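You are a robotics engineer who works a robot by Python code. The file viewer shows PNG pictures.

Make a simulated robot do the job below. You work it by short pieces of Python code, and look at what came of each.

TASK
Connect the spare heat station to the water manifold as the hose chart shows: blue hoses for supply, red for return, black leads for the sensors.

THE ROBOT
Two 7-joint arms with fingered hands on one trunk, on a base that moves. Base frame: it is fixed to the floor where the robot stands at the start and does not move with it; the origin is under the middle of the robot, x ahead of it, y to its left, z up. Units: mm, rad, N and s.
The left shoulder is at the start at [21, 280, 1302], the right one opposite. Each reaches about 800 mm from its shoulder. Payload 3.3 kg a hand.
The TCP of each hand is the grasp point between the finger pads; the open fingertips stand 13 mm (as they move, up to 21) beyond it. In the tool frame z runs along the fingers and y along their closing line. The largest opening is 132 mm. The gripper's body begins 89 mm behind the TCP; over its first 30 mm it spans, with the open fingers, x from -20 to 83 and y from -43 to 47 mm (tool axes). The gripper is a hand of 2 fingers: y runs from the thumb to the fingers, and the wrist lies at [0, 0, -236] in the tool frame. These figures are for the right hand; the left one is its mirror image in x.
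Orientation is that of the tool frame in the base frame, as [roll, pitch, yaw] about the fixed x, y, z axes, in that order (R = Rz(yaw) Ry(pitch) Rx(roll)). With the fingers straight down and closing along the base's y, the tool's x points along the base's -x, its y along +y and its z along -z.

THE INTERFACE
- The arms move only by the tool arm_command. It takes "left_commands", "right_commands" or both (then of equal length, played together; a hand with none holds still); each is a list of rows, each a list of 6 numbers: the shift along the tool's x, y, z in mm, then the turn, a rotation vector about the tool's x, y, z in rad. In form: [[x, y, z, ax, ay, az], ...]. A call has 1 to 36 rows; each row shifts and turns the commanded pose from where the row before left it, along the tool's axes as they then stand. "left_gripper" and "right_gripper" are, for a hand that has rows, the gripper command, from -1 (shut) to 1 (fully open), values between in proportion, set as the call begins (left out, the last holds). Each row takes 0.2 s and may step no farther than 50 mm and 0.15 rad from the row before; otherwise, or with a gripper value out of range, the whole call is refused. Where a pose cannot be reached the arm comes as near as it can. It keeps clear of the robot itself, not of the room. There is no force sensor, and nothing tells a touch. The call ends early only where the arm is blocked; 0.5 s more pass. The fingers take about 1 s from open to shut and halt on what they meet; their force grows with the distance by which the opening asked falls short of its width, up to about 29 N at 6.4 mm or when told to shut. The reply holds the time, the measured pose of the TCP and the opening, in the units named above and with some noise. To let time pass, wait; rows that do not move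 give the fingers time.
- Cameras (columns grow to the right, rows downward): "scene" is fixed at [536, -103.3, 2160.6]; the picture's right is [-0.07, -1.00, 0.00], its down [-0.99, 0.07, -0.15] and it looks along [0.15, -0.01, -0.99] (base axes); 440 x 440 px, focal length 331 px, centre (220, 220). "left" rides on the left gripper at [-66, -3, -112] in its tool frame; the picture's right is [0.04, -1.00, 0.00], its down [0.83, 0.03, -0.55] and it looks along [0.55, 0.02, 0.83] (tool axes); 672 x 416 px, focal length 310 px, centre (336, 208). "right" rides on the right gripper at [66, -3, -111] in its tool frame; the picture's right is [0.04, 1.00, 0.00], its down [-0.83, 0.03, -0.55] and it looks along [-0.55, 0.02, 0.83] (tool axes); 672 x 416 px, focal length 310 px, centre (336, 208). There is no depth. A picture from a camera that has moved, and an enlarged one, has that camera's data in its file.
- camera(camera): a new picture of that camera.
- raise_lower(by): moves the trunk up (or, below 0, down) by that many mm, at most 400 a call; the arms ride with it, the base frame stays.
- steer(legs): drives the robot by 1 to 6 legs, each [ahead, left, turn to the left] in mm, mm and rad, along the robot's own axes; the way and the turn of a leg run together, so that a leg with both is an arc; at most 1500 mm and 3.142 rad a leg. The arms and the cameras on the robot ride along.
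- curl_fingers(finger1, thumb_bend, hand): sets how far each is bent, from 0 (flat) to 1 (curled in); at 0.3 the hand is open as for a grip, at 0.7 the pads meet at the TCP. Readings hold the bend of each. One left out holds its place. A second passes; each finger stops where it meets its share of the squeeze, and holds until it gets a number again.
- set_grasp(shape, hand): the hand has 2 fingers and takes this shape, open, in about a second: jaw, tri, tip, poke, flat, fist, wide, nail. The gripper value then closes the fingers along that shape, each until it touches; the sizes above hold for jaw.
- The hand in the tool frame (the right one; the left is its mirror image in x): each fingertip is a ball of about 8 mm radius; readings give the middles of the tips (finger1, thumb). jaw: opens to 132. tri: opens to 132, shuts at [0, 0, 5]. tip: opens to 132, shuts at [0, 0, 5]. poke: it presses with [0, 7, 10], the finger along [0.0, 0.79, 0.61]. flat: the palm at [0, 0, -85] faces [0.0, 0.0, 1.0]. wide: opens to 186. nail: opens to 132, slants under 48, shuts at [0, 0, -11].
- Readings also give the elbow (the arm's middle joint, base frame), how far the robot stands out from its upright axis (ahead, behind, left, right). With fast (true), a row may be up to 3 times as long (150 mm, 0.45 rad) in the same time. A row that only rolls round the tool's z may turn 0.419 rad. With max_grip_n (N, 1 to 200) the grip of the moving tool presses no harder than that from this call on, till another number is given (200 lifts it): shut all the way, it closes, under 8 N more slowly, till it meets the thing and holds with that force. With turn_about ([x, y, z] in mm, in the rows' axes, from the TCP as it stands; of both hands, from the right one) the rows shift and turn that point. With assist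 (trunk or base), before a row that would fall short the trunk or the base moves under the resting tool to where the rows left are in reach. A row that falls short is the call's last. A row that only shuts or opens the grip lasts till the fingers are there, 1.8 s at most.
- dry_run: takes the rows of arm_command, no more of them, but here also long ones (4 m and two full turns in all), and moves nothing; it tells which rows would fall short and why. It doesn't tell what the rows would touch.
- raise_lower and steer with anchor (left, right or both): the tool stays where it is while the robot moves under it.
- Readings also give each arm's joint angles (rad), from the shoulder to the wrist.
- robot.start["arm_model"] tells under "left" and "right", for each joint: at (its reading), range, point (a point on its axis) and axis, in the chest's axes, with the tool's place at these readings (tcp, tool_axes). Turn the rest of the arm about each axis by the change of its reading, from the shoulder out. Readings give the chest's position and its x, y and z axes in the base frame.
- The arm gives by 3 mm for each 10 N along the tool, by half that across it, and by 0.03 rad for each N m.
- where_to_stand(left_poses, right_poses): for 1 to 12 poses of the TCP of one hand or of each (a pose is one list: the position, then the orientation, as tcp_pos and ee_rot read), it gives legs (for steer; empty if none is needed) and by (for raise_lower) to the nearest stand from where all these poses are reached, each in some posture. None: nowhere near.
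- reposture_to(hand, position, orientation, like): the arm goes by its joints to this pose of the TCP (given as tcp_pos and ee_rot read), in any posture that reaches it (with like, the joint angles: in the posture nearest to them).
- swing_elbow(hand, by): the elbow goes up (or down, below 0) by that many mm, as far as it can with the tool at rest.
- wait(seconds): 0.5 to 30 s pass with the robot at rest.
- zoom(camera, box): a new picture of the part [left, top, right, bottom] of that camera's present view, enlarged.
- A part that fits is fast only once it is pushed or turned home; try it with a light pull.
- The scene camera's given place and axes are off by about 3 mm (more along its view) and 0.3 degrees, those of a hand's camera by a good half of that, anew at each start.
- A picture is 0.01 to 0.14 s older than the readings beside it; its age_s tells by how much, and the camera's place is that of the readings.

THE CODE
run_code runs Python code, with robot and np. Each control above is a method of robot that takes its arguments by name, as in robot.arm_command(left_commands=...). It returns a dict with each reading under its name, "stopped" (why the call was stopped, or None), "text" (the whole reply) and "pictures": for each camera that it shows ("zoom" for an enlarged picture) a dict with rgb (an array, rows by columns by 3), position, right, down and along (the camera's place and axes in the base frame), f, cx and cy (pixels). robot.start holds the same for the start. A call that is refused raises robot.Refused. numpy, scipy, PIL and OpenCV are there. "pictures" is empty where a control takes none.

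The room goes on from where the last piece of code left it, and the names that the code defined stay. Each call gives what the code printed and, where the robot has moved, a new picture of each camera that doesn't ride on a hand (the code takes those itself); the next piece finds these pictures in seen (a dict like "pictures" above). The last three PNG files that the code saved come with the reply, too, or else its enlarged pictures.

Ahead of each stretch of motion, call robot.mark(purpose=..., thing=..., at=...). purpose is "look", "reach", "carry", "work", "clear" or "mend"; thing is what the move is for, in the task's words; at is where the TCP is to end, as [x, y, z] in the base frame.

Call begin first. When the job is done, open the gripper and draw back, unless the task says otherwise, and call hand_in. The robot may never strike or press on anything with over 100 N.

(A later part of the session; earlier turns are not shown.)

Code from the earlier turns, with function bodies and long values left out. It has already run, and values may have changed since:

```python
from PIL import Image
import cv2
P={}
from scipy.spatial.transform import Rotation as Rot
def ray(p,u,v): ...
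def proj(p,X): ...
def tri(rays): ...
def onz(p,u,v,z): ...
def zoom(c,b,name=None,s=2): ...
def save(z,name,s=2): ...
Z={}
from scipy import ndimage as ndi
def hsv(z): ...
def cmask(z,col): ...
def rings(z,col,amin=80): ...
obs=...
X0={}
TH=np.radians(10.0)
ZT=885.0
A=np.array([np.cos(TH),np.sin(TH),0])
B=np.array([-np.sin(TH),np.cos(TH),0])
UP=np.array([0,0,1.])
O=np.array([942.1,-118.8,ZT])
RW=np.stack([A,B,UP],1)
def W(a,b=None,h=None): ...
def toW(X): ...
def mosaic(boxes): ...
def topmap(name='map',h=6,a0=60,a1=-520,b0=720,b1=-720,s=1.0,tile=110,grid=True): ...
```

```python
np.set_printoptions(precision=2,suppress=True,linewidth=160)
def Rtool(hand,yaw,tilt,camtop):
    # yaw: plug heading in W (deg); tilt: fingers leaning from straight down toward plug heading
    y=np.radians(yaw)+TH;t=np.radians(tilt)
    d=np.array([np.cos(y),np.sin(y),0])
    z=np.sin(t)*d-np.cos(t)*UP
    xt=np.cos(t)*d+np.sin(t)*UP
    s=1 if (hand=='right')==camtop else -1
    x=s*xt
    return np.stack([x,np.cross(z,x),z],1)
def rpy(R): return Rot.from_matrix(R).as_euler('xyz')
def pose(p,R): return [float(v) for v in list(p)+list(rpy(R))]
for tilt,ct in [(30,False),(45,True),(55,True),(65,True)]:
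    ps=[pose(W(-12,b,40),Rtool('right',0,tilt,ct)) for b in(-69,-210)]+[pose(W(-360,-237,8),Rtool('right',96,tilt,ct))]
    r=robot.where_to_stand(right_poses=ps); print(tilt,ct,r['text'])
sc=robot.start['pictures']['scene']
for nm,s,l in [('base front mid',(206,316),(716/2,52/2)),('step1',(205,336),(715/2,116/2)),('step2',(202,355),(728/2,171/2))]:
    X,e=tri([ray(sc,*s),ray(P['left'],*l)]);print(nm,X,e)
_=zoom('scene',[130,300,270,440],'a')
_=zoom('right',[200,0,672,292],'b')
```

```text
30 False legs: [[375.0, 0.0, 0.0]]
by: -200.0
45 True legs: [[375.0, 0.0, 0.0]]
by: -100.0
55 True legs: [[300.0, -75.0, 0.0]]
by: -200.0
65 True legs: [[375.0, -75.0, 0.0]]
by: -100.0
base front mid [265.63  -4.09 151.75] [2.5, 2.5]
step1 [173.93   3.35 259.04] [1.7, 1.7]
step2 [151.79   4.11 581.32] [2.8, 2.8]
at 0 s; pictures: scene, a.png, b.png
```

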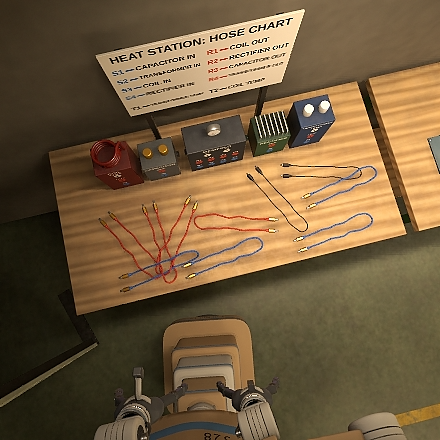

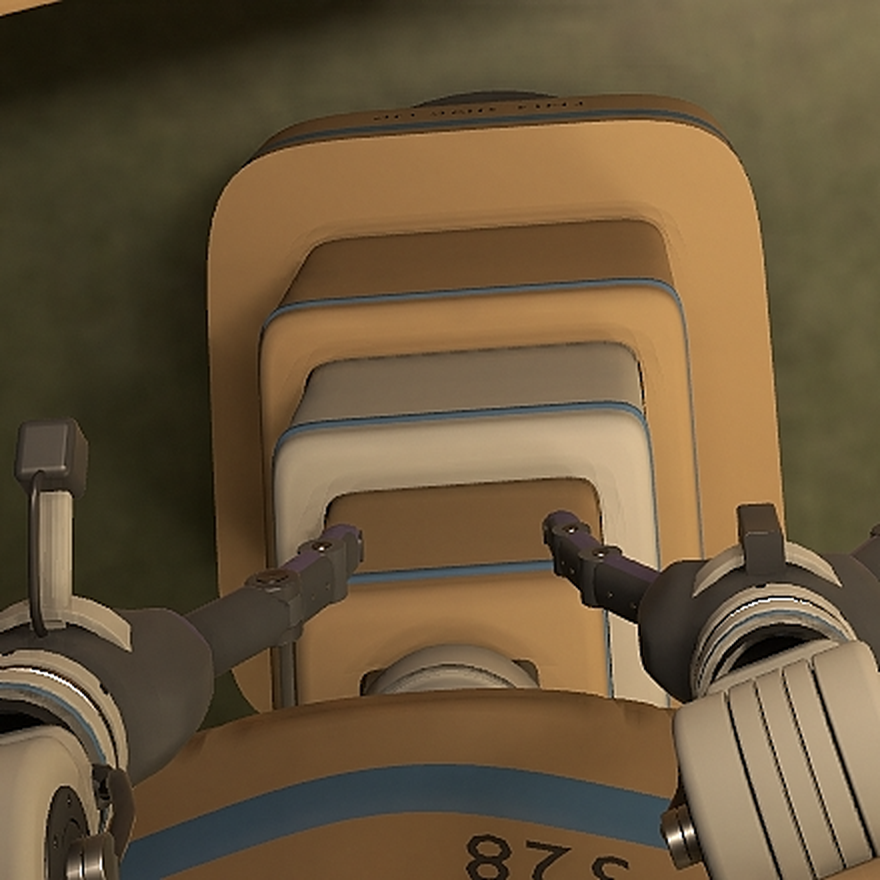

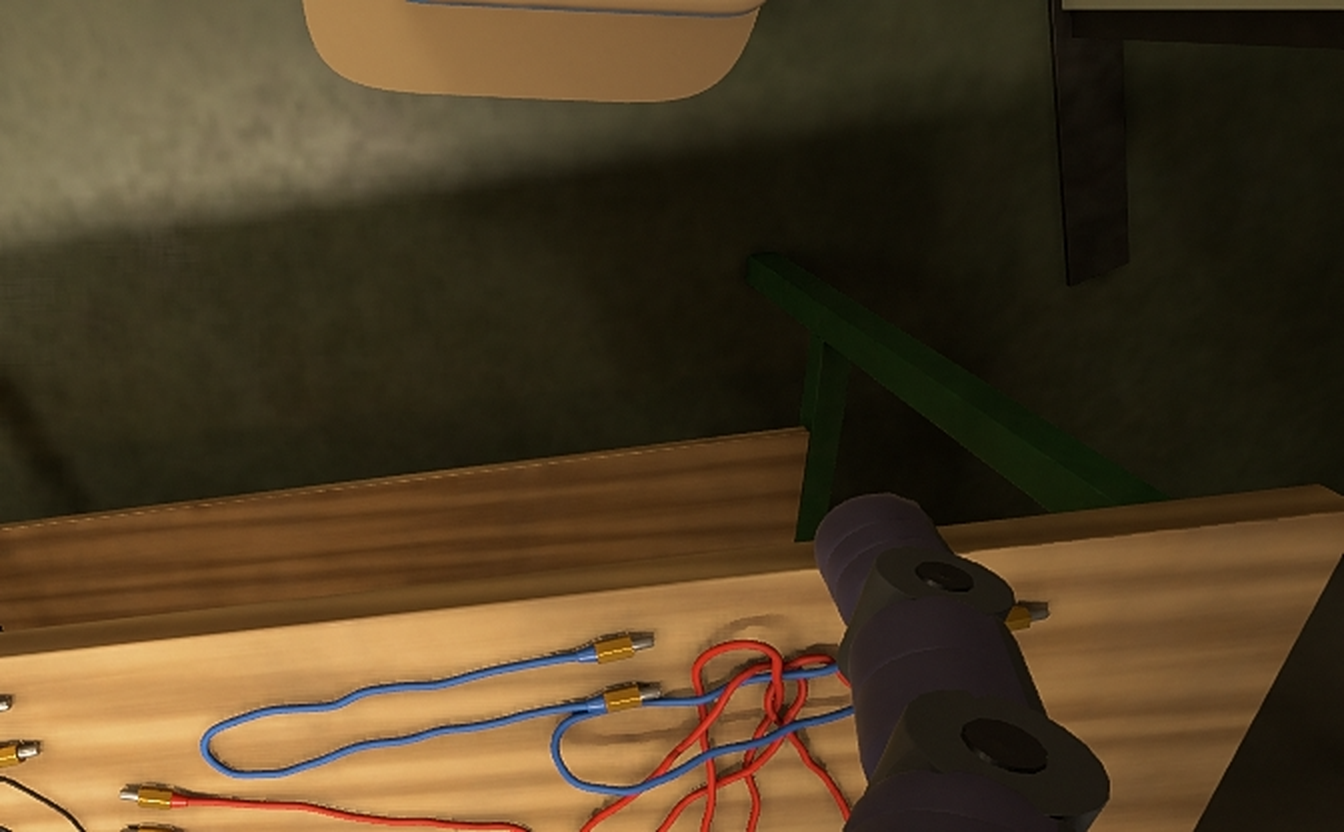

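```python
zz=zoom('right',[200,0,672,292])
print('leg foot',toW(onz(zz,752/2,268/2,0)),toW(onz(zz,775/2,253/2,0)))
for z in(100,150,200,250,300): print('shelf',z,toW(onz(zz,805/2,428/2,z)),toW(onz(zz,0,524/2,z)))
print('stand foot',toW(onz(zz,1070/2,285/2,0)),toW(onz(zz,1128/2,263/2,0)))
print('base corners',onz(zz,303/2,0,150),onz(zz,760/2,10/2,150),onz(zz,540/2,100/2,150))
zs=zoom('scene',[130,300,270,440])
for nm,s,l in [('chest front',(470,688),(800,376)),('stripe',(465,790),(830,457)),('col',(470,565),(752,286))]:
    X,e=tri([ray(zs,s[0]/2,s[1]/2),ray(P['left'],l[0]/2,l[1]/2)]);print(nm,X,e)
AM=robot.start['arm_model']
class Arm:
    def __init__(s,h):
        m=AM[h];s.q0=np.array(m['at']);s.lim=np.array(m['range']);s.p=np.array(m['point']);s.ax=np.array(m['axis']);s.ax/=np.linalg.norm(s.ax,axis=1)[:,None]
        s.t=np.array(m['tcp']);s.R=Rot.from_matrix(np.array(m['tool_axes']).T).as_matrix()
    def fk(s,q,jac=False):
        R=np.eye(3);t=np.zeros(3);ps=[];ws=[]
        for i in range(7):
            w=s.ax[i];ps.append(R@s.p[i]+t);ws.append(R@w)
            K=np.array([[0,-w[2],w[1]],[w[2],0,-w[0]],[-w[1],w[0],0]]);d=q[i]-s.q0[i]
            Ri=np.eye(3)+np.sin(d)*K+(1-np.cos(d))*K@K
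            t=R@(s.p[i]-Ri@s.p[i])+t;R=R@Ri
        p=R@s.t+t;Rt=R@s.R;ps=np.array(ps);ws=np.array(ws)
        if jac: return p,Rt,np.vstack([np.cross(ws,p-ps).T,ws.T*200]),ps
        return p,Rt,ps
    def ik(s,p,R,q,it=60,center=0.05):
        q=q.copy();mid=s.lim.mean(1);hw=(s.lim[:,1]-s.lim[:,0])/2
        for k in range(it):
            pp,RR,J,ps=s.fk(q,True)
            e=np.r_[p-pp,200*Rot.from_matrix(R@RR.T).as_rotvec()]
            Ji=J.T@np.linalg.inv(J@J.T+25*np.eye(6))
            g=-((q-mid)/hw)**5/hw*center*6*(k<it-8)
            dq=Ji@e+(np.eye(7)-Ji@J)@g
            dq*=min(1,0.3/(abs(dq).max()+1e-9))
            q=np.clip(q+dq,s.lim[:,0],s.lim[:,1])
        pp,RR,ps=s.fk(q)
        e=np.linalg.norm(np.r_[p-pp,200*Rot.from_matrix(R@RR.T).as_rotvec()])
        return q,e,np.minimum(q-s.lim[:,0],s.lim[:,1]-q).min(),ps
ARM={h:Arm(h) for h in('left','right')}
for h in ARM:
    print(h,ARM[h].fk(np.zeros(7)))
```

```text
leg foot [-371.29  593.06 -885.  ] [-388.4   624.64 -885.  ]
shelf 100 [-149.52  657.66 -785.  ] [-157.87 -615.1  -785.  ]
shelf 150 [-174.04  635.31 -735.  ] [-182.06 -586.7  -735.  ]
shelf 200 [-198.55  612.96 -685.  ] [-206.24 -558.3  -685.  ]
shelf 250 [-223.07  590.61 -635.  ] [-230.42 -529.9  -635.  ]
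shelf 300 [-247.59  568.25 -585.  ] [-254.61 -501.5  -585.  ]
stand foot [-281.05 1068.13 -885.  ] [-302.61 1144.17 -885.  ]
base corners [ 169.19 -247.9   150.  ] [158.65 272.46 150.  ] [257.71  33.77 150.  ]
chest front [  94.65  -22.58 1034.48] [5.0, 5.0]
stripe [  92.86  -24.64 1138.76] [4.5, 4.5]
col [ 68.9  -10.94 782.71] [3.8, 3.8]
left (array([  18.72,  280.53, -795.58]), array([[-0.,  1.,  0.],
       [ 1.,  0., -0.],
       [-0.,  0., -1.]]), array([[  16.8 ,  215.1 ,    0.8 ],
       [  16.79,  281.1 ,    0.81],
       [  16.97,  281.08,  -86.55],
       [  45.78,  280.97, -290.4 ],
       [  18.01,  280.79, -488.51],
       [  18.16,  280.72, -559.27],
       [  18.32,  280.66, -614.27]]))
right (array([  18.45, -279.89, -795.25]), array([[ 0.,  1.,  0.],
       [ 1., -0., -0.],
       [-0.,  0., -1.]]), array([[  16.8 , -213.3 ,    1.1 ],
       [  16.77, -279.3 ,    1.18],
       [  16.98, -279.31,  -86.24],
       [  45.67, -279.46, -289.99],
       [  17.77, -279.61, -488.07],
       [  17.96, -279.75, -558.94],
       [  18.06, -279.78, -613.94]]))
at 0 s; pictures: 039_zoom.png, 040_zoom.png
```

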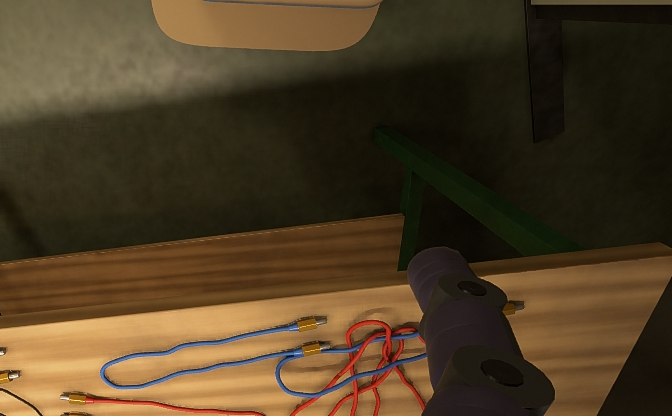

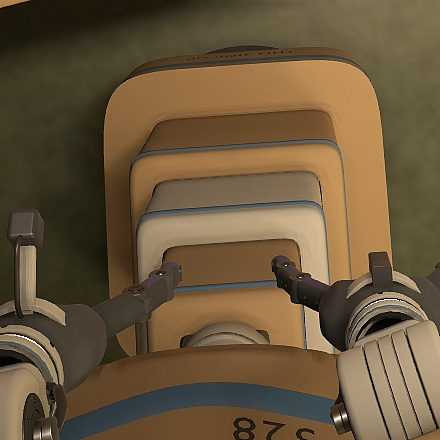

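```python
import time
rng=np.random.default_rng(0)
def chest(ra,rb,dz,yaw=0):
    c=W(ra,rb,0);c[2]=1301+dz
    return c,Rot.from_euler('z',TH+np.radians(yaw)).as_matrix()
SEED={'right':[np.array(x) for x in([0.9,0.5,-0.6,1.2,0,0.5,0.],[1.5,0.6,-1.2,1.4,-0.8,0.9,1.8],[1.5,0.6,-1.2,1.4,-0.8,0.9,-1.3],[0.5,0.9,0,1.4,0.8,-0.9,1.5],[0.5,0.9,0,1.4,0.8,-0.9,-1.5])]}
SEED['left']=[q*np.array([1,1,1,1,1,1,-1]) for q in SEED['right']]
def best(h,p,R,ch):
    c,Rc=ch;out=[]
    for q in SEED[h]:
        q,e,m,ps=ARM[h].ik(Rc.T@(p-c),Rc.T@R,q,it=40)
        out.append((m if e<2 else -e/100,q,toW(Rc@ps[3]+c)))
    return max(out,key=lambda x:x[0])
t=time.time()
for tilt,ct in[(28,False),(50,True)]:
  print('tilt',tilt,ct)
  for nm,(a,b,hh,yaw) in {'ins0':(-12,0,40,0),'ins+150':(-12,150,40,0),'ins+300':(-12,300,40,0),'ins-200':(-12,-200,40,0),'T0':(-12,0,150,0),'p-380,0,97':(-380,0,8,97),'p-380,200,97':(-380,200,8,97),'p-380,-150,97':(-380,-150,8,97),'p-380,-150,-97':(-380,-150,8,-97),'p-110,100,30':(-110,100,8,30),'p-110,100,-30':(-110,100,8,-30)}.items():
    for dz in(0,-100):
        m,q,el=best('right',W(a,b,hh),Rtool('right',yaw,tilt,ct),chest(-620,280,dz))
        print(nm,dz,round(m,2),q,el.round())
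print(time.time()-t)
```

```text
tilt 28 False
ins0 0 0.64 [ 1.44  0.38 -1.84  0.92 -0.83 -0.17  0.56] [-326.  -83.  374.]
ins0 -100 0.48 [ 1.7   0.43 -1.92  1.09 -0.99 -0.07  0.7 ] [-328.  -95.  345.]
ins+150 0 0.4 [ 1.16  0.   -0.97  0.61 -0.86 -0.83 -0.01] [-330.   23.  315.]
ins+150 -100 0.39 [ 1.68 -0.01 -1.94  0.82 -1.06 -0.04  0.89] [-313.   30.  340.]
ins+300 0 -0.87 [ 1.16 -0.4  -0.55  0.12 -0.   -0.94 -0.85] [-353.  128.  335.]
ins+300 -100 -0.86 [ 1.34 -0.4  -0.41  0.18 -0.01 -1.14 -0.91] [-341.  125.  282.]
ins-200 0 0.6 [ 0.91  0.32  0.36  0.63 -0.3  -1.13 -1.75] [-371. -101.  271.]
ins-200 -100 0.57 [ 1.66  0.65 -1.98  0.68 -0.9   0.26  0.2 ] [-355. -154.  330.]
T0 0 0.47 [ 1.73  0.42 -1.93  1.1  -1.   -0.05  0.72] [-329.  -95.  452.]
T0 -100 0.37 [ 1.98  0.37 -2.04  1.08 -1.09  0.17  0.76] [-341.  -82.  418.]
p-380,0,97 0 0.45 [ 0.95  1.24 -1.45  2.06 -0.96  0.03 -1.  ] [-503. -266.  351.]
p-380,0,97 -100 0.23 [ 1.32  1.35 -1.46  2.29 -1.15  0.21 -0.75] [-514. -277.  298.]
p-380,200,97 0 0.42 [ 1.11  0.6  -1.63  2.09 -0.97 -0.33 -0.42] [-375. -142.  302.]
p-380,200,97 -100 0.19 [ 1.51  0.6  -1.69  2.33 -1.   -0.14 -0.04] [-348. -141.  298.]
p-380,-150,97 0 0.51 [ 1.39  1.42 -1.96  1.66 -0.96  0.41 -1.46] [-537. -283.  394.]
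p-380,-150,97 -100 0.2 [-0.49  1.64  0.28  1.83 -1.27  0.49 -1.38] [-566. -289.  329.]
p-380,-150,-97 0 -0.12 [ 1.71  0.55 -2.56  2.12 -1.21 -0.32 -3.  ] [-346. -138.  429.]
p-380,-150,-97 -100 -0.03 [ 2.08  0.59 -2.55  2.38 -1.3  -0.09 -3.  ] [-373. -149.  418.]
p-110,100,30 0 0.74 [ 1.35  0.53 -1.81  1.45 -0.73 -0.31  0.29] [-345. -122.  354.]
p-110,100,30 -100 0.57 [ 1.64  0.57 -1.85  1.63 -0.9  -0.2   0.51] [-343. -132.  328.]
p-110,100,-30 0 0.46 [ 0.69  0.08 -0.61  1.26 -0.84 -1.55  0.3 ] [-399.   -7.  208.]
p-110,100,-30 -100 0.25 [ 1.79  0.04 -2.12  1.39 -1.22 -0.16  1.88] [-315.   12.  366.]
tilt 50 True
ins0 0 0.72 [ 0.5   0.35 -0.45  1.38 -0.21 -0.88  2.28] [-447.  -89.  187.]
ins0 -100 0.61 [ 0.58  0.29 -0.19  1.58 -0.58 -1.17  2.39] [-425.  -77.   98.]
ins+150 0 0.57 [ 1.36  0.16 -1.98  1.17 -0.53 -0.75 -2.32] [-320.  -21.  345.]
ins+150 -100 0.6 [ 1.58  0.22 -1.88  1.37 -0.86 -0.72 -2.12] [-313.  -36.  312.]
ins+300 0 0.02 [ 0.91 -0.38 -1.08  0.5   0.21 -0.84  2.53] [-389.  131.  267.]
ins+300 -100 0.14 [ 0.95 -0.26 -1.    0.95  0.21 -1.2   2.39] [-371.   99.  169.]
ins-200 0 0.7 [ 0.57  0.3   0.47  1.01 -0.57 -0.78  1.6 ] [-434.  -97.  200.]
ins-200 -100 0.56 [ 0.71  0.16  0.71  1.28 -0.65 -1.19  1.49] [-401.  -64.  116.]
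T0 0 0.61 [ 0.59  0.27 -0.16  1.59 -0.62 -1.21  2.39] [-422.  -72.  200.]
T0 -100 0.56 [ 1.87  0.68 -1.88  1.64 -0.9  -0.48 -2.27] [-367. -160.  381.]
p-380,0,97 0 0.65 [ 0.72  1.25 -1.34  1.72 -0.82  0.53  1.82] [-520. -267.  334.]
p-380,0,97 -100 0.52 [ 0.9   1.44 -1.25  2.   -0.93  0.59  2.04] [-546. -284.  284.]
p-380,200,97 0 0.58 [ 0.56  0.79 -1.11  1.94 -0.89 -0.03  2.15] [-473. -189.  236.]
p-380,200,97 -100 0.28 [ 0.72  0.85 -0.96  2.23 -1.07 -0.01  2.53] [-453. -202.  170.]
p-380,-150,97 0 0.42 [ 1.15  1.19 -1.93  1.07 -1.04  1.05  1.29] [-487. -260.  354.]
p-380,-150,97 -100 0.36 [-0.79  1.94 -0.11  1.53 -0.42  1.15  1.86] [-511. -272.  370.]
p-380,-150,-97 0 0.0 [ 1.48  0.15 -2.57  1.86 -1.46 -0.11  0.34] [-316.  -26.  368.]
p-380,-150,-97 -100 0.0 [ 1.84  0.14 -2.57  2.21 -1.42  0.08  0.42] [-317.  -25.  371.]
p-110,100,30 0 0.68 [ 0.23  0.28 -0.19  1.6  -0.68 -0.72  2.06] [-511.  -74.  150.]
p-110,100,30 -100 0.17 [ 0.58  0.62 -0.57  1.85 -0.92 -0.72  2.84] [-449. -157.  125.]
p-110,100,-30 0 0.15 [ 0.41 -0.25 -0.73  1.15  1.3  -0.8   1.54] [-473.   91.  171.]
p-110,100,-30 -100 0.15 [ 1.03  0.24 -1.65  1.59  0.95 -1.85  2.56] [-355.  -41.  168.]
5.52597451210022
at 0 s; pictures: none, as the robot has not moved
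```

```python
def score(h,tasks,ch,tilt=28,verbose=False):
    c,Rc=ch;ms=[]
    for (a,b,hh,yaw) in tasks:
        R=Rtool(h,yaw,tilt,False);p=W(a,b,hh)
        q=np.array([1.3,0.5,-1.6,1.3,-0.8,-0.2,0.2])*SG[h]
        q,e,m,ps=ARM[h].ik(Rc.T@(p-c),Rc.T@R,q,it=30)
        ms.append(m if e<2 else -e/100)
        if verbose: print((a,b,hh,yaw),round(ms[-1],2),q,toW(Rc@ps[3]+c).round())
    return np.array(ms)
# mirror signs
SG={'right':np.ones(7)}
q=np.array([1.3,0.5,-1.6,1.3,-0.8,-0.2,0.2])
pr,Rr,_=ARM['right'].fk(q)
import itertools
for s in itertools.product([1,-1],repeat=3):
    sg=np.array([1,1,1,1,s[0],s[1],s[2]]);pl,Rl,_=ARM['left'].fk(q*sg)
    M=np.diag([1,-1,1]);err=np.linalg.norm(M@pl-pr)+100*np.linalg.norm(M@Rl@np.diag([-1,1,1])-Rr)
    if err<15: SG['left']=sg;print(sg,err)
G1=[(-338,441,8,95),(-387,446,8,95),(-354,200,8,96),(-398,195,8,96)]+[(-12,b,40,0) for b in(69,210,-23,357)]
G2=[(-205,-314,8,100),(-247,-322,8,100),(-360,-237,8,96),(-404,-243,8,96)]+[(-12,b,40,0) for b in(23,-69,-210,-357)]
for ra,rb,yw in [(-615,300,0),(-615,300,10),(-625,300,20),(-635,300,30),(-635,350,25),(-650,400,20),(-650,400,30)]:
    for dz in(0,-60):
        print('G1',ra,rb,yw,dz,score('right',G1,chest(ra,rb,dz,yw)))
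for ra,rb,yw in [(-615,100,0),(-615,50,0),(-615,100,10),(-615,50,10),(-625,50,20),(-625,0,20)]:
    print('G2',ra,rb,yw,score('right',G2,chest(ra,rb,0,yw)))
```

```text
[1 1 1 1 1 1 1] 1.4568983924466072
G1 -615 300 0 0 [ 0.22  0.21  0.46  0.3   0.51  0.25  0.56 -1.16]
G1 -615 300 0 -60 [ 0.22  0.19  0.31  0.14  0.39  0.27  0.44 -0.96]
G1 -615 300 10 0 [ 0.4   0.35  0.29  0.15  0.46  0.39  0.55 -0.19]
G1 -615 300 10 -60 [ 0.4   0.32  0.12 -0.15  0.35  0.27  0.4   0.11]
G1 -625 300 20 0 [0.57 0.5  0.16 0.05 0.45 0.33 0.57 0.33]
G1 -625 300 20 -60 [ 0.5   0.47 -0.08 -0.74  0.32  0.26  0.39  0.24]
G1 -635 300 30 0 [ 0.57  0.52  0.06 -0.12  0.48  0.31  0.67  0.26]
G1 -635 300 30 -60 [ 0.48  0.41 -0.64 -1.32  0.28  0.24  0.42  0.18]
G1 -635 350 25 0 [0.54 0.46 0.11 0.01 0.54 0.36 0.69 0.29]
G1 -635 350 25 -60 [ 0.4   0.3  -0.34 -1.    0.35  0.27  0.46  0.21]
G1 -650 400 20 0 [0.52 0.41 0.24 0.12 0.59 0.44 0.67 0.37]
G1 -650 400 20 -60 [ 0.38  0.26  0.07 -0.29  0.41  0.32  0.49  0.25]
G1 -650 400 30 0 [0.35 0.25 0.14 0.06 0.68 0.43 0.83 0.3 ]
G1 -650 400 30 -60 [ 0.19  0.08 -0.15 -0.7   0.44  0.27  0.58  0.24]
G2 -615 100 0 [0.35 0.44 0.56 0.48 0.24 0.5  0.55 0.52]
G2 -615 50 0 [ 0.48  0.47  0.5   0.37 -0.13  0.35  0.53  0.61]
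G2 -615 100 10 [0.43 0.42 0.46 0.36 0.39 0.42 0.53 0.65]
G2 -615 50 10 [0.47 0.48 0.35 0.24 0.37 0.39 0.49 0.62]
G2 -625 50 20 [0.53 0.62 0.28 0.19 0.31 0.35 0.49 0.68]
G2 -625 0 20 [0.58 0.65 0.19 0.1  0.35 0.32 0.43 0.62]
at 0 s; pictures: none, as the robot has not moved
```

```python
S={'r':robot.start}
def upd(r):
    S['r']={**S['r'],**{k:v for k,v in r.items() if k not in('pictures','text')}}
    if r.get('stopped'): print('STOPPED',r['stopped'])
    return r
def tcp(h):
    r=S['r'];return np.array(r[h+'_tcp_pos']),Rot.from_euler('xyz',r[h+'_ee_rot']).as_matrix()
def stand():
    x,y,t=S['r']['robot x, y, heading'];w=toW([x,y,0]);return w[0],w[1],np.degrees(t-TH)
def leg_to(ra,rb,yw):
    x,y,t=S['r']['robot x, y, heading'];g=W(ra,rb,0)[:2];th=TH+np.radians(yw)-t
    d=np.array([[np.cos(t),np.sin(t)],[-np.sin(t),np.cos(t)]])@(g-[x,y])
    if abs(th)>1e-4:
        V=np.array([[np.sin(th),-(1-np.cos(th))],[1-np.cos(th),np.sin(th)]])/th;d=np.linalg.solve(V,d)
    return [float(d[0]),float(d[1]),float(th)]
lg=leg_to(-650,385,20);print(lg)
robot.mark(purpose='reach',thing='blue hose',at=[float(v) for v in W(-338,441,8)])
r=upd(robot.steer(legs=[lg]));print(r['text']);print(stand())
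```

```text
[265.9468159630439, 86.79828305686682, 0.5215987755982988]
t: 2.9
left_tcp_pos: [426.4, 352.4, 1349.3]
left_ee_rot: [3.14, -0.004, -2.612]
left_grip_width: 131.8
left_shape: jaw
left_bend: [0.3, 0.3]
left_fingertips: [[0.5, 73.5, 5.3], [0.0, -75.2, 6.0]]
left_joint angles: [2.941, -0.082, -2.124, 1.45, -1.171, 1.428, -1.723]
left_elbow: [189.7, 396.3, 1581.0]
right_tcp_pos: [512.9, 137.6, 1241.5]
right_ee_rot: [3.139, -0.003, -2.613]
right_grip_width: 131.8
right_shape: jaw
right_bend: [0.3, 0.3]
right_fingertips: [[0.3, 73.2, 4.6], [-0.3, -73.9, 5.1]]
right_joint angles: [2.431, 0.4, -1.461, 2.142, -1.459, 0.897, 1.845]
right_elbow: [588.8, -65.7, 1514.8]
trunk travel left (down, up): [-583.0, 178.0]
robot x, y, heading: [224.5, 148.1, 0.532]
stands out: [367.0, 297.0, 338.0, 425.0]
chest position: [231.7, 150.7, 1300.6]
chest axes: [[0.8636, 0.504, -0.0093], [-0.504, 0.8637, 0.0006], [0.0083, 0.0042, 1.0]]
(np.float64(-660.3513449422569), np.float64(387.4551215727475), np.float64(20.481354700959795))
at 3 s; pictures: scene
```

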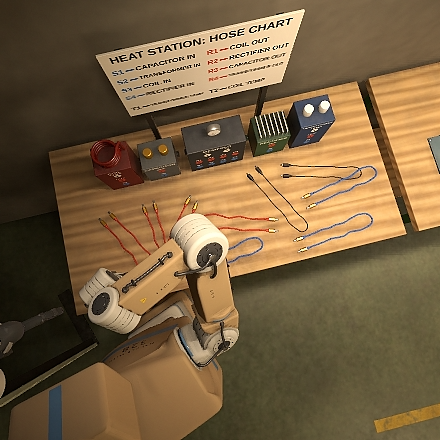

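```python
def cam(c):
    return robot.camera(camera=c)['pictures'][c]
P['r_L']=cam('right');save(P['r_L'],'a')
Z['rL']=zoom('right',[150,250,418,416])
def chest_now():
    return np.array(S['r']['chest position']),Rot.from_matrix(np.array(S['r']['chest axes']).T).as_matrix()
TILT=28
def ikq(h,p,R,q=None):
    c,Rc=chest_now()
    if q is None: q=np.array([1.3,0.5,-1.6,1.3,-0.8,-0.2,0.2])
    return ARM[h].ik(Rc.T@(p-c),Rc.T@R,np.array(q,float),it=40)
Rg=Rtool('right',95,TILT,False);pg=W(-338,441,8)
ph=pg-Rg[:,2]*120
q,e,m,ps=ikq('right',ph,Rg);print(q,e,m)
robot.mark(purpose='reach',thing='blue hose',at=[float(v) for v in pg])
r=upd(robot.reposture_to(hand='right',position=[float(v) for v in ph],orientation=[float(v) for v in rpy(Rg)],like=[float(v) for v in q]))
print(r['text'])
P['h1']=cam('right');save(P['h1'],'b')
```

```text
[ 1.56  0.72 -1.71  2.31 -0.98 -0.23  0.2 ] 2.4812372787878133e-13 0.20035171319327105
t: 5.1
left_tcp_pos: [427.5, 351.6, 1349.5]
left_ee_rot: [3.14, -0.004, -2.612]
left_grip_width: 131.8
left_shape: jaw
left_bend: [0.3, 0.3]
left_fingertips: [[0.5, 73.5, 5.3], [0.0, -75.2, 6.0]]
left_joint angles: [2.941, -0.08, -2.117, 1.45, -1.185, 1.426, -1.731]
left_elbow: [189.7, 396.3, 1581.0]
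right_tcp_pos: [547.1, 201.8, 996.3]
right_ee_rot: [3.139, 0.486, -1.311]
right_grip_width: 131.8
right_shape: jaw
right_bend: [0.3, 0.3]
right_fingertips: [[0.3, 73.2, 4.6], [-0.3, -73.9, 5.1]]
right_joint angles: [1.539, 0.728, -1.688, 2.323, -1.005, -0.237, 0.201]
right_elbow: [677.0, -110.2, 1291.5]
trunk travel left (down, up): [-583.0, 178.0]
robot x, y, heading: [224.3, 147.9, 0.532]
stands out: [388.0, 297.0, 337.0, 517.0]
chest position: [233.0, 151.1, 1302.5]
chest axes: [[0.8637, 0.5039, -0.0093], [-0.5039, 0.8638, 0.0011], [0.0086, 0.0038, 1.0]]
at 5 s; pictures: scene, a.png, b.png
```

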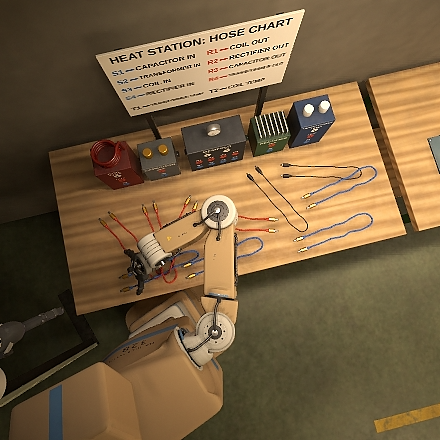

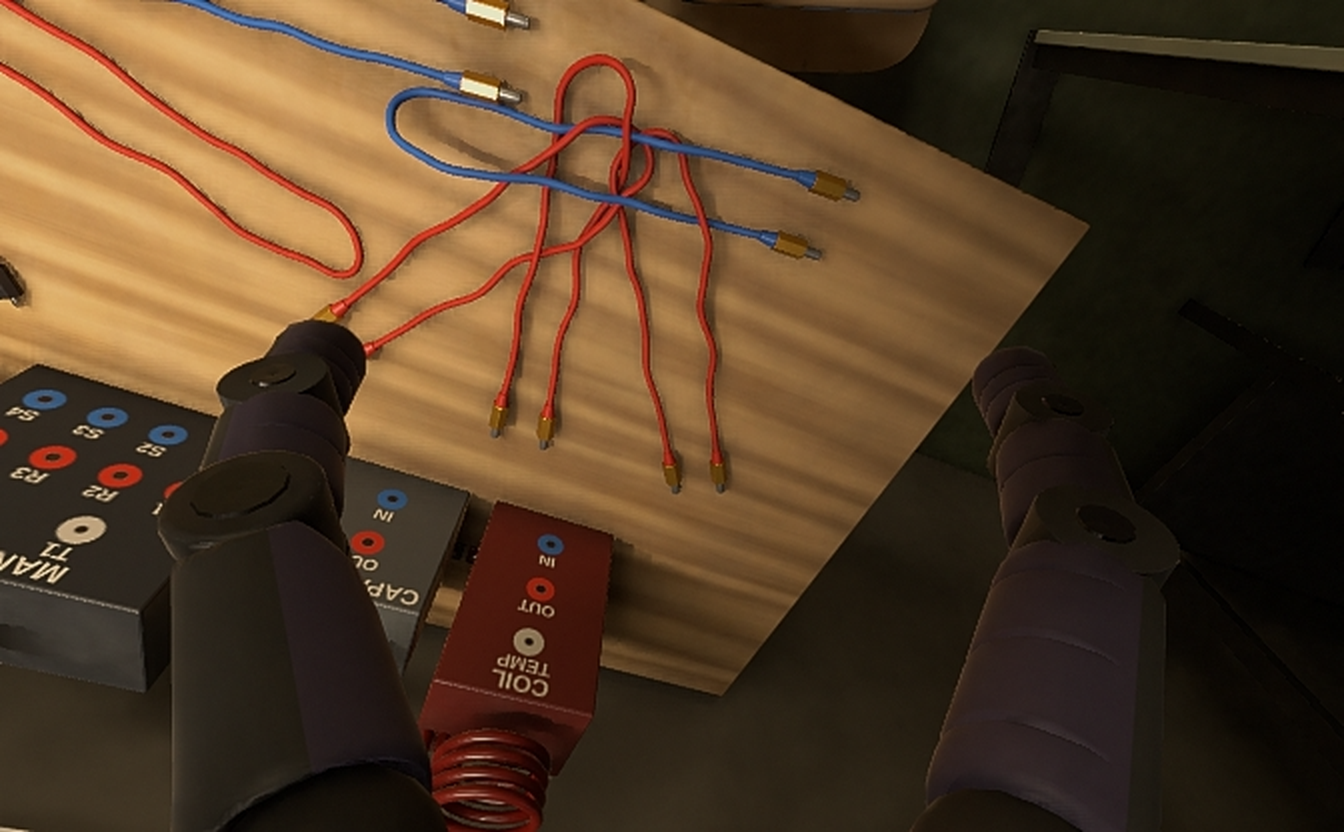

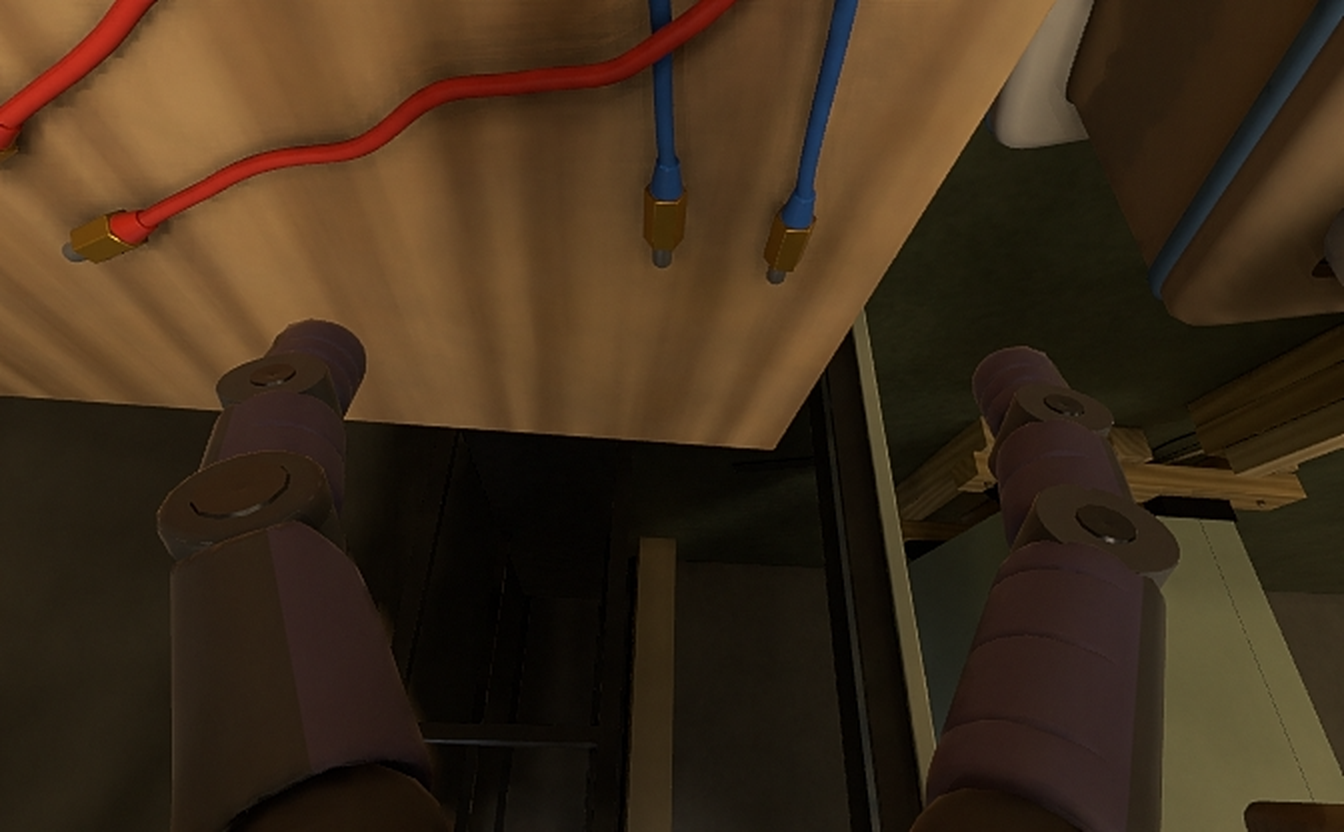

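```python
def zoomat(c,X,mm,name=None,s=2,ref=None):
    p=ref if ref is not None else (robot.start['pictures']['scene'] if c=='scene' else cam(c))
    uv=proj(p,X);d=(np.asarray(X)-p['position'])@p['along'];H,Wd=p['rgb'].shape[:2]
    hh=max(mm*p['f']/d,H/6+1)/2;hh=min(hh,H/2);hw=hh*Wd/H
    u=np.clip(uv[0],hw,Wd-hw);v=np.clip(uv[1],hh,H-hh)
    return zoom(c,[round(u-hw),round(v-hh),round(u+hw),round(v+hh)],name,s)
Z['h1']=zoomat('right',pg,50,'a')
Z['h1b']=zoomat('right',W(-387,446,8),50,'b')
```

```text
at 5 s; pictures: a.png, b.png
```

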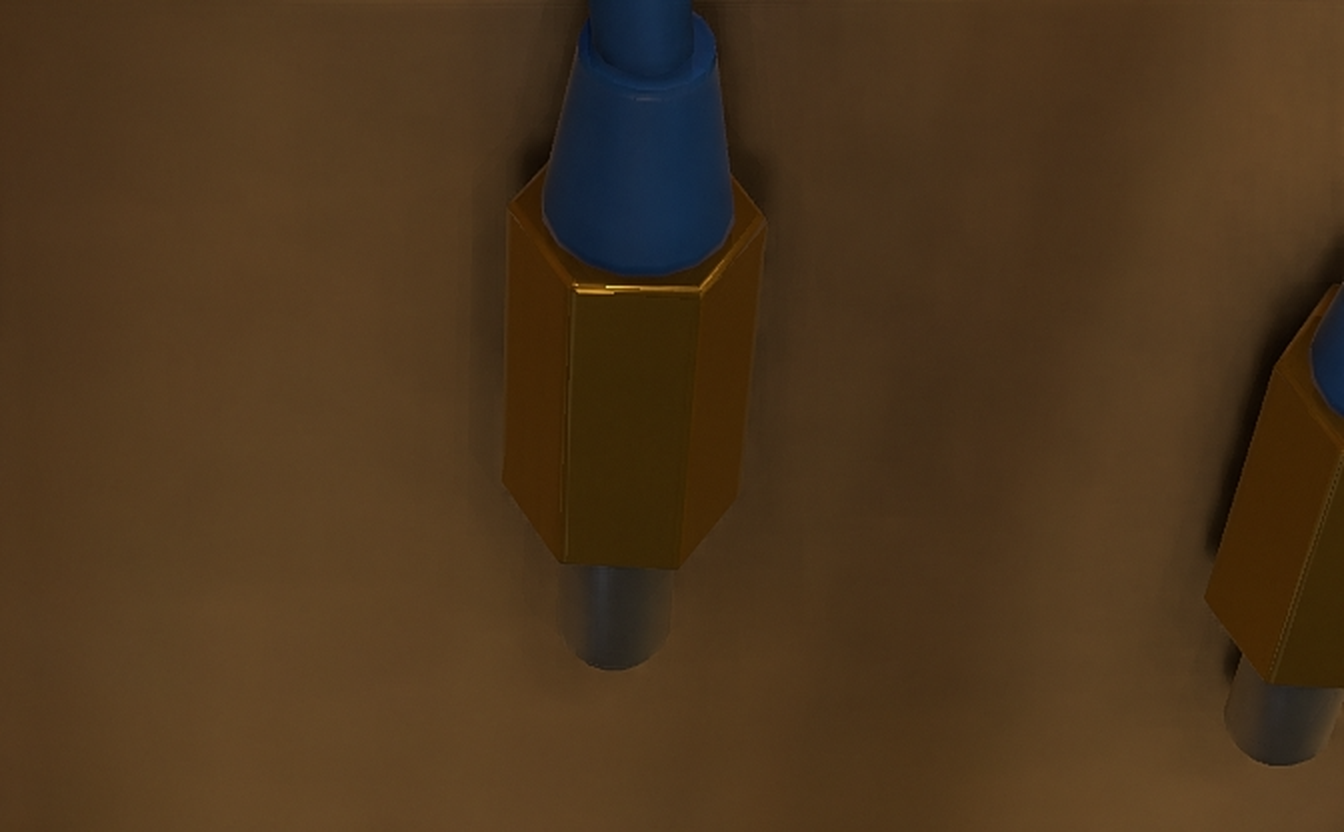

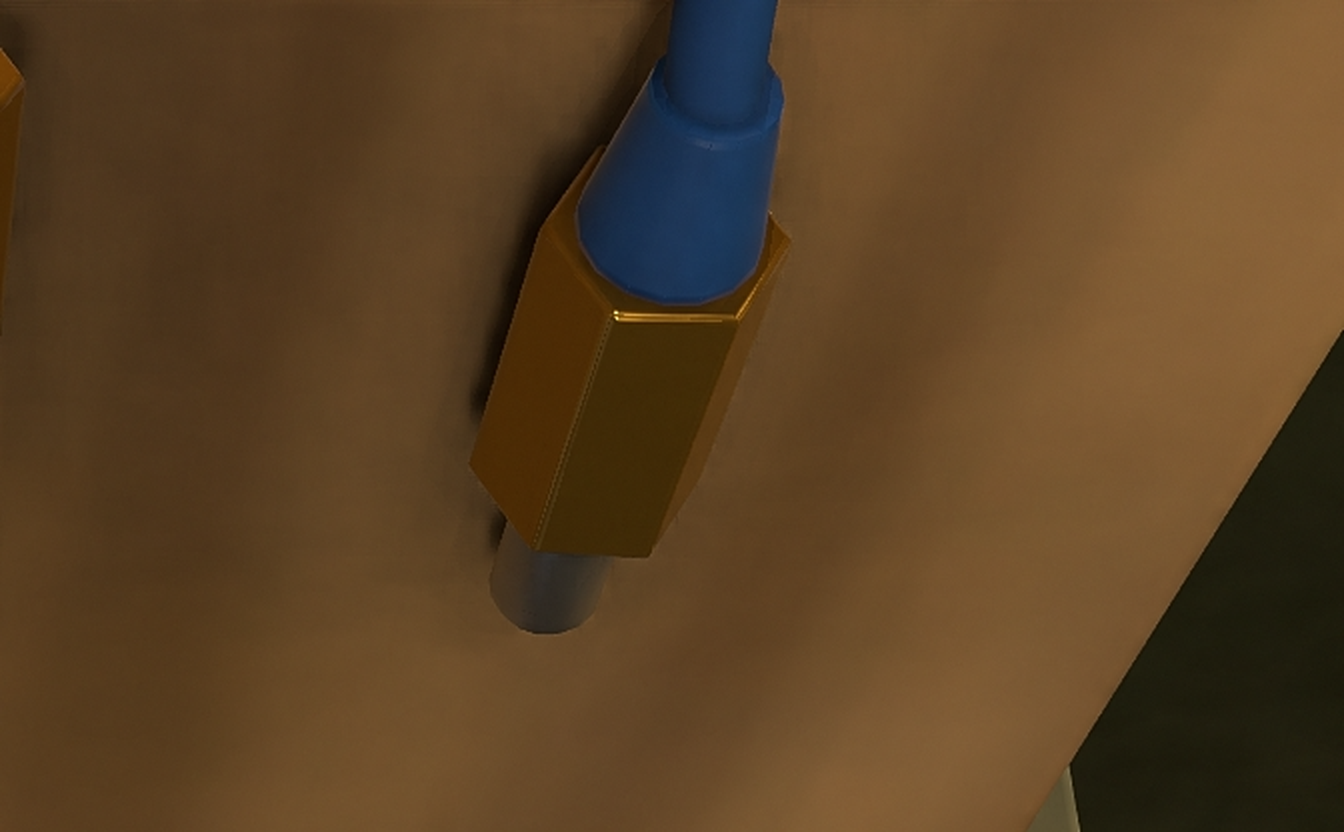

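```python
from scipy.optimize import least_squares
DIM={'hose':dict(r=8.0,L=24.0,pr=4.0,pl=14.0,pc=1.0,b1=5.9,b2=3.9,bl=12.0),
     'lead':dict(r=8.0,L=24.0,pr=2.5,pl=10.0,pc=0.8,b1=5.9,b2=2.9,bl=12.0)}
def Rplug(yaw,pitch=0,roll=0):
    return Rot.from_euler('ZYX',[np.radians(yaw)+TH,-np.radians(pitch),np.radians(roll)]).as_matrix()
def ypr(R):
    y,p,r=Rot.from_matrix(R).as_euler('ZYX');return np.array([np.degrees(y-TH),-np.degrees(p),np.degrees(r)])
def hexv(D): 
    a=np.radians(np.arange(6)*60);return np.stack([np.cos(a),np.sin(a)],1)*D['r']
def hull_planes(pts):
    from scipy.spatial import ConvexHull
    return np.unique(ConvexHull(pts).equations.round(5),axis=0)
def circ(x,r,n=16):
    a=np.arange(n)*2*np.pi/n;return np.stack([np.full(n,x),r*np.cos(a),r*np.sin(a)],1)
_HP={}
def parts(D):
    k=tuple(D.values())
    if k not in _HP:
        v=hexv(D);h=D['L']/2
        _HP[k]=[hull_planes(np.vstack([np.c_[np.full(6,-h),v],np.c_[np.full(6,h),v]])),
            hull_planes(np.vstack([circ(-h,D['b1']),circ(-h-D['bl'],D['b2'])])),
            hull_planes(np.vstack([circ(h,D['pr']),circ(h+D['pl']-D['pc'],D['pr'])])),
            hull_planes(np.vstack([circ(-h-D['bl'],D['b2']-1),circ(-h-D['bl']-15,D['b2']-1)]))]
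    return _HP[k]
def occluded(Pn,c,D):
    occ=np.zeros(len(Pn),bool);d=c-Pn
    for E in parts(D):
        num=-(Pn@E[:,:3].T+E[:,3]+0.15);den=d@E[:,:3].T
        with np.errstate(all='ignore'): t=num/den
        lo=np.where(den<0,t,0).max(1).clip(0);hi=np.where(den>0,t,1).min(1)
        occ|=lo<hi
    return occ
def edges(D,c,pin=True):
    # sample points and tangents in plug frame, c: camera in plug frame
    v=hexv(D);h=D['L']/2;Ps=[];Ts=[];K=[]
    def seg(a,b,n,k):
        a=np.array(a,float);b=np.array(b,float)
        for t in np.linspace(.12,.88,n): Ps.append(a+(b-a)*t);Ts.append(b-a);K.append(k)
    for i in range(6):
        seg([-h,*v[i]],[h,*v[i]],12,0)
        for x in(-h,h): seg([x,*v[i]],[x,*v[(i+1)%6]],6,0)
    ph=np.arctan2(c[2],c[1]);rho=np.hypot(c[1],c[2])
    def side(x0,r0,x1,r1,n,k):
        m=(r1-r0)/(x1-x0);cs=(r0+m*(c[0]-x0))/rho
        if abs(cs)<1:
            for s in(1,-1):
                a=ph+s*np.arccos(cs);seg([x0,r0*np.cos(a),r0*np.sin(a)],[x1,r1*np.cos(a),r1*np.sin(a)],n,k)
    def arc(x,r,n,k,w=1.2,off=0):
        for a in ph+off+np.linspace(-w,w,n): Ps.append(np.array([x,r*np.cos(a),r*np.sin(a)]));Ts.append(np.array([0,-np.sin(a),np.cos(a)]));K.append(k)
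    side(-h-D['bl'],D['b2'],-h,D['b1'],8,1)
    if c[0]<-h: arc(-h,D['b1'],10,1)
    if pin:
        side(h,D['pr'],h+D['pl']-D['pc'],D['pr'],8,2)
        if c[0]<h: arc(h+D['pl']-D['pc']*.6,D['pr']-D['pc']*.15,10,3,1.0)
    Ps=np.array(Ps);Ts=np.array(Ts);K=np.array(K);ok=~occluded(Ps,c,D)
    return Ps[ok],Ts[ok]/np.linalg.norm(Ts[ok],axis=1)[:,None],K[ok]
def prep(z,sig=0.8):
    im=np.log(z['rgb'].astype(np.float32)+12);return cv2.GaussianBlur(im,(0,0),sig)
def search(im,uv,n,rad,bias=1.0):
    t=np.arange(-rad-1,rad+1.01,.5);tg=np.stack([-n[:,1],n[:,0]],1);acc=0
    for o in(-1.5,0,1.5):
        q=(uv[:,None]+t[None,:,None]*n[:,None]+o*tg[:,None]-.5).astype(np.float32)
        acc=acc+cv2.remap(im,q[...,0],q[...,1],cv2.INTER_LINEAR,borderMode=cv2.BORDER_REPLICATE)/3
    g=np.linalg.norm(acc[:,4:]-acc[:,:-4],axis=2);t=t[2:-2]
    sc=np.sqrt(g)*np.exp(-bias*.5*(t/rad)**2);i=sc.argmax(1).clip(1,len(t)-2);j=np.arange(len(i))
    a,b,c=g[j,i-1],g[j,i],g[j,i+1];dn=a-2*b+c
    off=np.where(dn<-1e-6,.5*(a-c)/np.minimum(dn,-1e-6),0).clip(-1,1)*.5
    return t[i]+off,b
def edge_img(z,p,R,D,pin=True):
    Ps,Ts,K=edges(D,R.T@(z['position']-p),pin)
    uv=proj(z,p+Ps@R.T);tg=proj(z,p+(Ps+.2*Ts)@R.T)-uv;tg/=np.linalg.norm(tg,axis=1)[:,None]+1e-9
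    H,Wd=z['rgb'].shape[:2];ok=(uv[:,0]>2)&(uv[:,0]<Wd-2)&(uv[:,1]>2)&(uv[:,1]<H-2)
    if z.get('mask') is not None: ok&=z['mask'][uv[:,1].astype(int).clip(0,H-1),uv[:,0].astype(int).clip(0,Wd-1)]
    return Ps[ok],uv[ok],np.stack([-tg[:,1],tg[:,0]],1)[ok],K[ok]
def fitplug(zs,p,R,D,sig=(20,20,20,.5,.5,.5),rads=(1.5,1.0,.7,.5,.35,.25),pin=True,p0=None,R0=None):
    # sig: prior sigmas in plug axes (mm; rad roll,pitch,yaw)
    if isinstance(zs,dict): zs=[zs]
    ims=[prep(z) for z in zs];p=np.array(p,float);p0=p.copy() if p0 is None else p0;R0=R.copy() if R0 is None else R0
    for rad in rads:
        ob=[]
        for z,im in zip(zs,ims):
            Ps,uv,n,K=edge_img(z,p,R,D,pin);ppm=z['f']/((p-z['position'])@z['along'])
            t,g=search(im,uv,n,max(2,round(rad*ppm)));w=np.clip(g/.15,0,1)*np.where(K==0,1,.6)
            ob.append((z,Ps,uv+t[:,None]*n,n,w,max(.6,.08*ppm,rad*ppm/5)))
        def res(x):
            pp=p+R@x[:3];RR=R@Rot.from_rotvec(x[3:]).as_matrix()
            rr=[((proj(z,pp+Ps@RR.T)-tg)*n).sum(1)*w/s for z,Ps,tg,n,w,s in ob]
            rr=np.concatenate(rr);rr=np.sign(rr)*np.sqrt(np.log1p(rr**2))
            return np.r_[rr*.5,np.r_[R0.T@(pp-p0),Rot.from_matrix(R0.T@RR).as_rotvec()]/sig]
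        s=least_squares(res,np.zeros(6),x_scale=[1,1,1,.1,.1,.1],method='lm',max_nfev=120)
        p=p+R@s.x[:3];R=R@Rot.from_rotvec(s.x[3:]).as_matrix()
    z,Ps,tg,n,w,sg=ob[0];e=((proj(z,p+Ps@R.T)-tg)*n).sum(1)
    return p,R,float(((abs(e)<1.5*sg)*w).sum()/len(w))
def overlay(z,items,name,s=2,gamma=.65,extra=()):
    im=(255*(z['rgb']/255.)**gamma).astype(np.uint8);im=cv2.resize(im,None,fx=s,fy=s,interpolation=cv2.INTER_CUBIC)
    for p,R,D in items:
        _,uv,_,_=edge_img(z,p,R,D)
        for u in uv: cv2.circle(im,(int(u[0]*s),int(u[1]*s)),1 if s<2 else 2,(0,255,0),-1)
    for X in extra:
        for u in proj(z,np.atleast_2d(X)): cv2.circle(im,(int(u[0]*s),int(u[1]*s)),1 if s<2 else 2,(255,0,255),-1)
    if name: Image.fromarray(im).save(name+'.png')
    return im
D=DIM['hose'];v=hexv(D)
mp=np.array([[-12,*v[3]],[-12,*v[2]],[-12,*v[1]],[-12,*v[0]],[12,*v[3]],[12,*v[2]],[12,*v[1]],[12,*v[0]]])
for key,ip in[('h1',[(508,209),(573,289),(702,292),(767,221),(503,483),(564,563),(680,569),(738,497)]),('h1b',[(538,234),(614,316),(738,320),(792,238),(470,464),(537,551),(652,557),(None,None)])]:
    ok=[i for i in range(8) if ip[i][0]];ipp=np.array([ip[i] for i in ok],float)/2
    f=lambda x:(proj(Z[key],W(x[:3])+(mp[ok]*[x[6],1,1])@Rplug(*x[3:6]).T)-ipp).ravel()
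    s=least_squares(f,[-338,441,7,95,0,0,1]);print(s.x,abs(s.fun).max())
    p,R,q=fitplug(Z[key],W(s.x[:3]),Rplug(*s.x[3:6]),D);print(toW(p),ypr(R),q)
    overlay(Z[key],[(p,R,D)],'a' if key=='h1' else 'b')
```

```text
[-335.32  444.22   -0.07   93.78    1.8    -0.9     0.96] 1.4958016341967095
[-335.44  445.88   -2.03] [93.71  1.13 -1.06] 0.6706272029093582
[-384.3   446.26    3.07   93.43   -2.83   -1.87    0.94] 2.0792997761681136
[-383.96  444.93    4.03] [93.61 -4.77 -0.5 ] 0.6810616527994474
at 5 s; pictures: a.png, b.png
```

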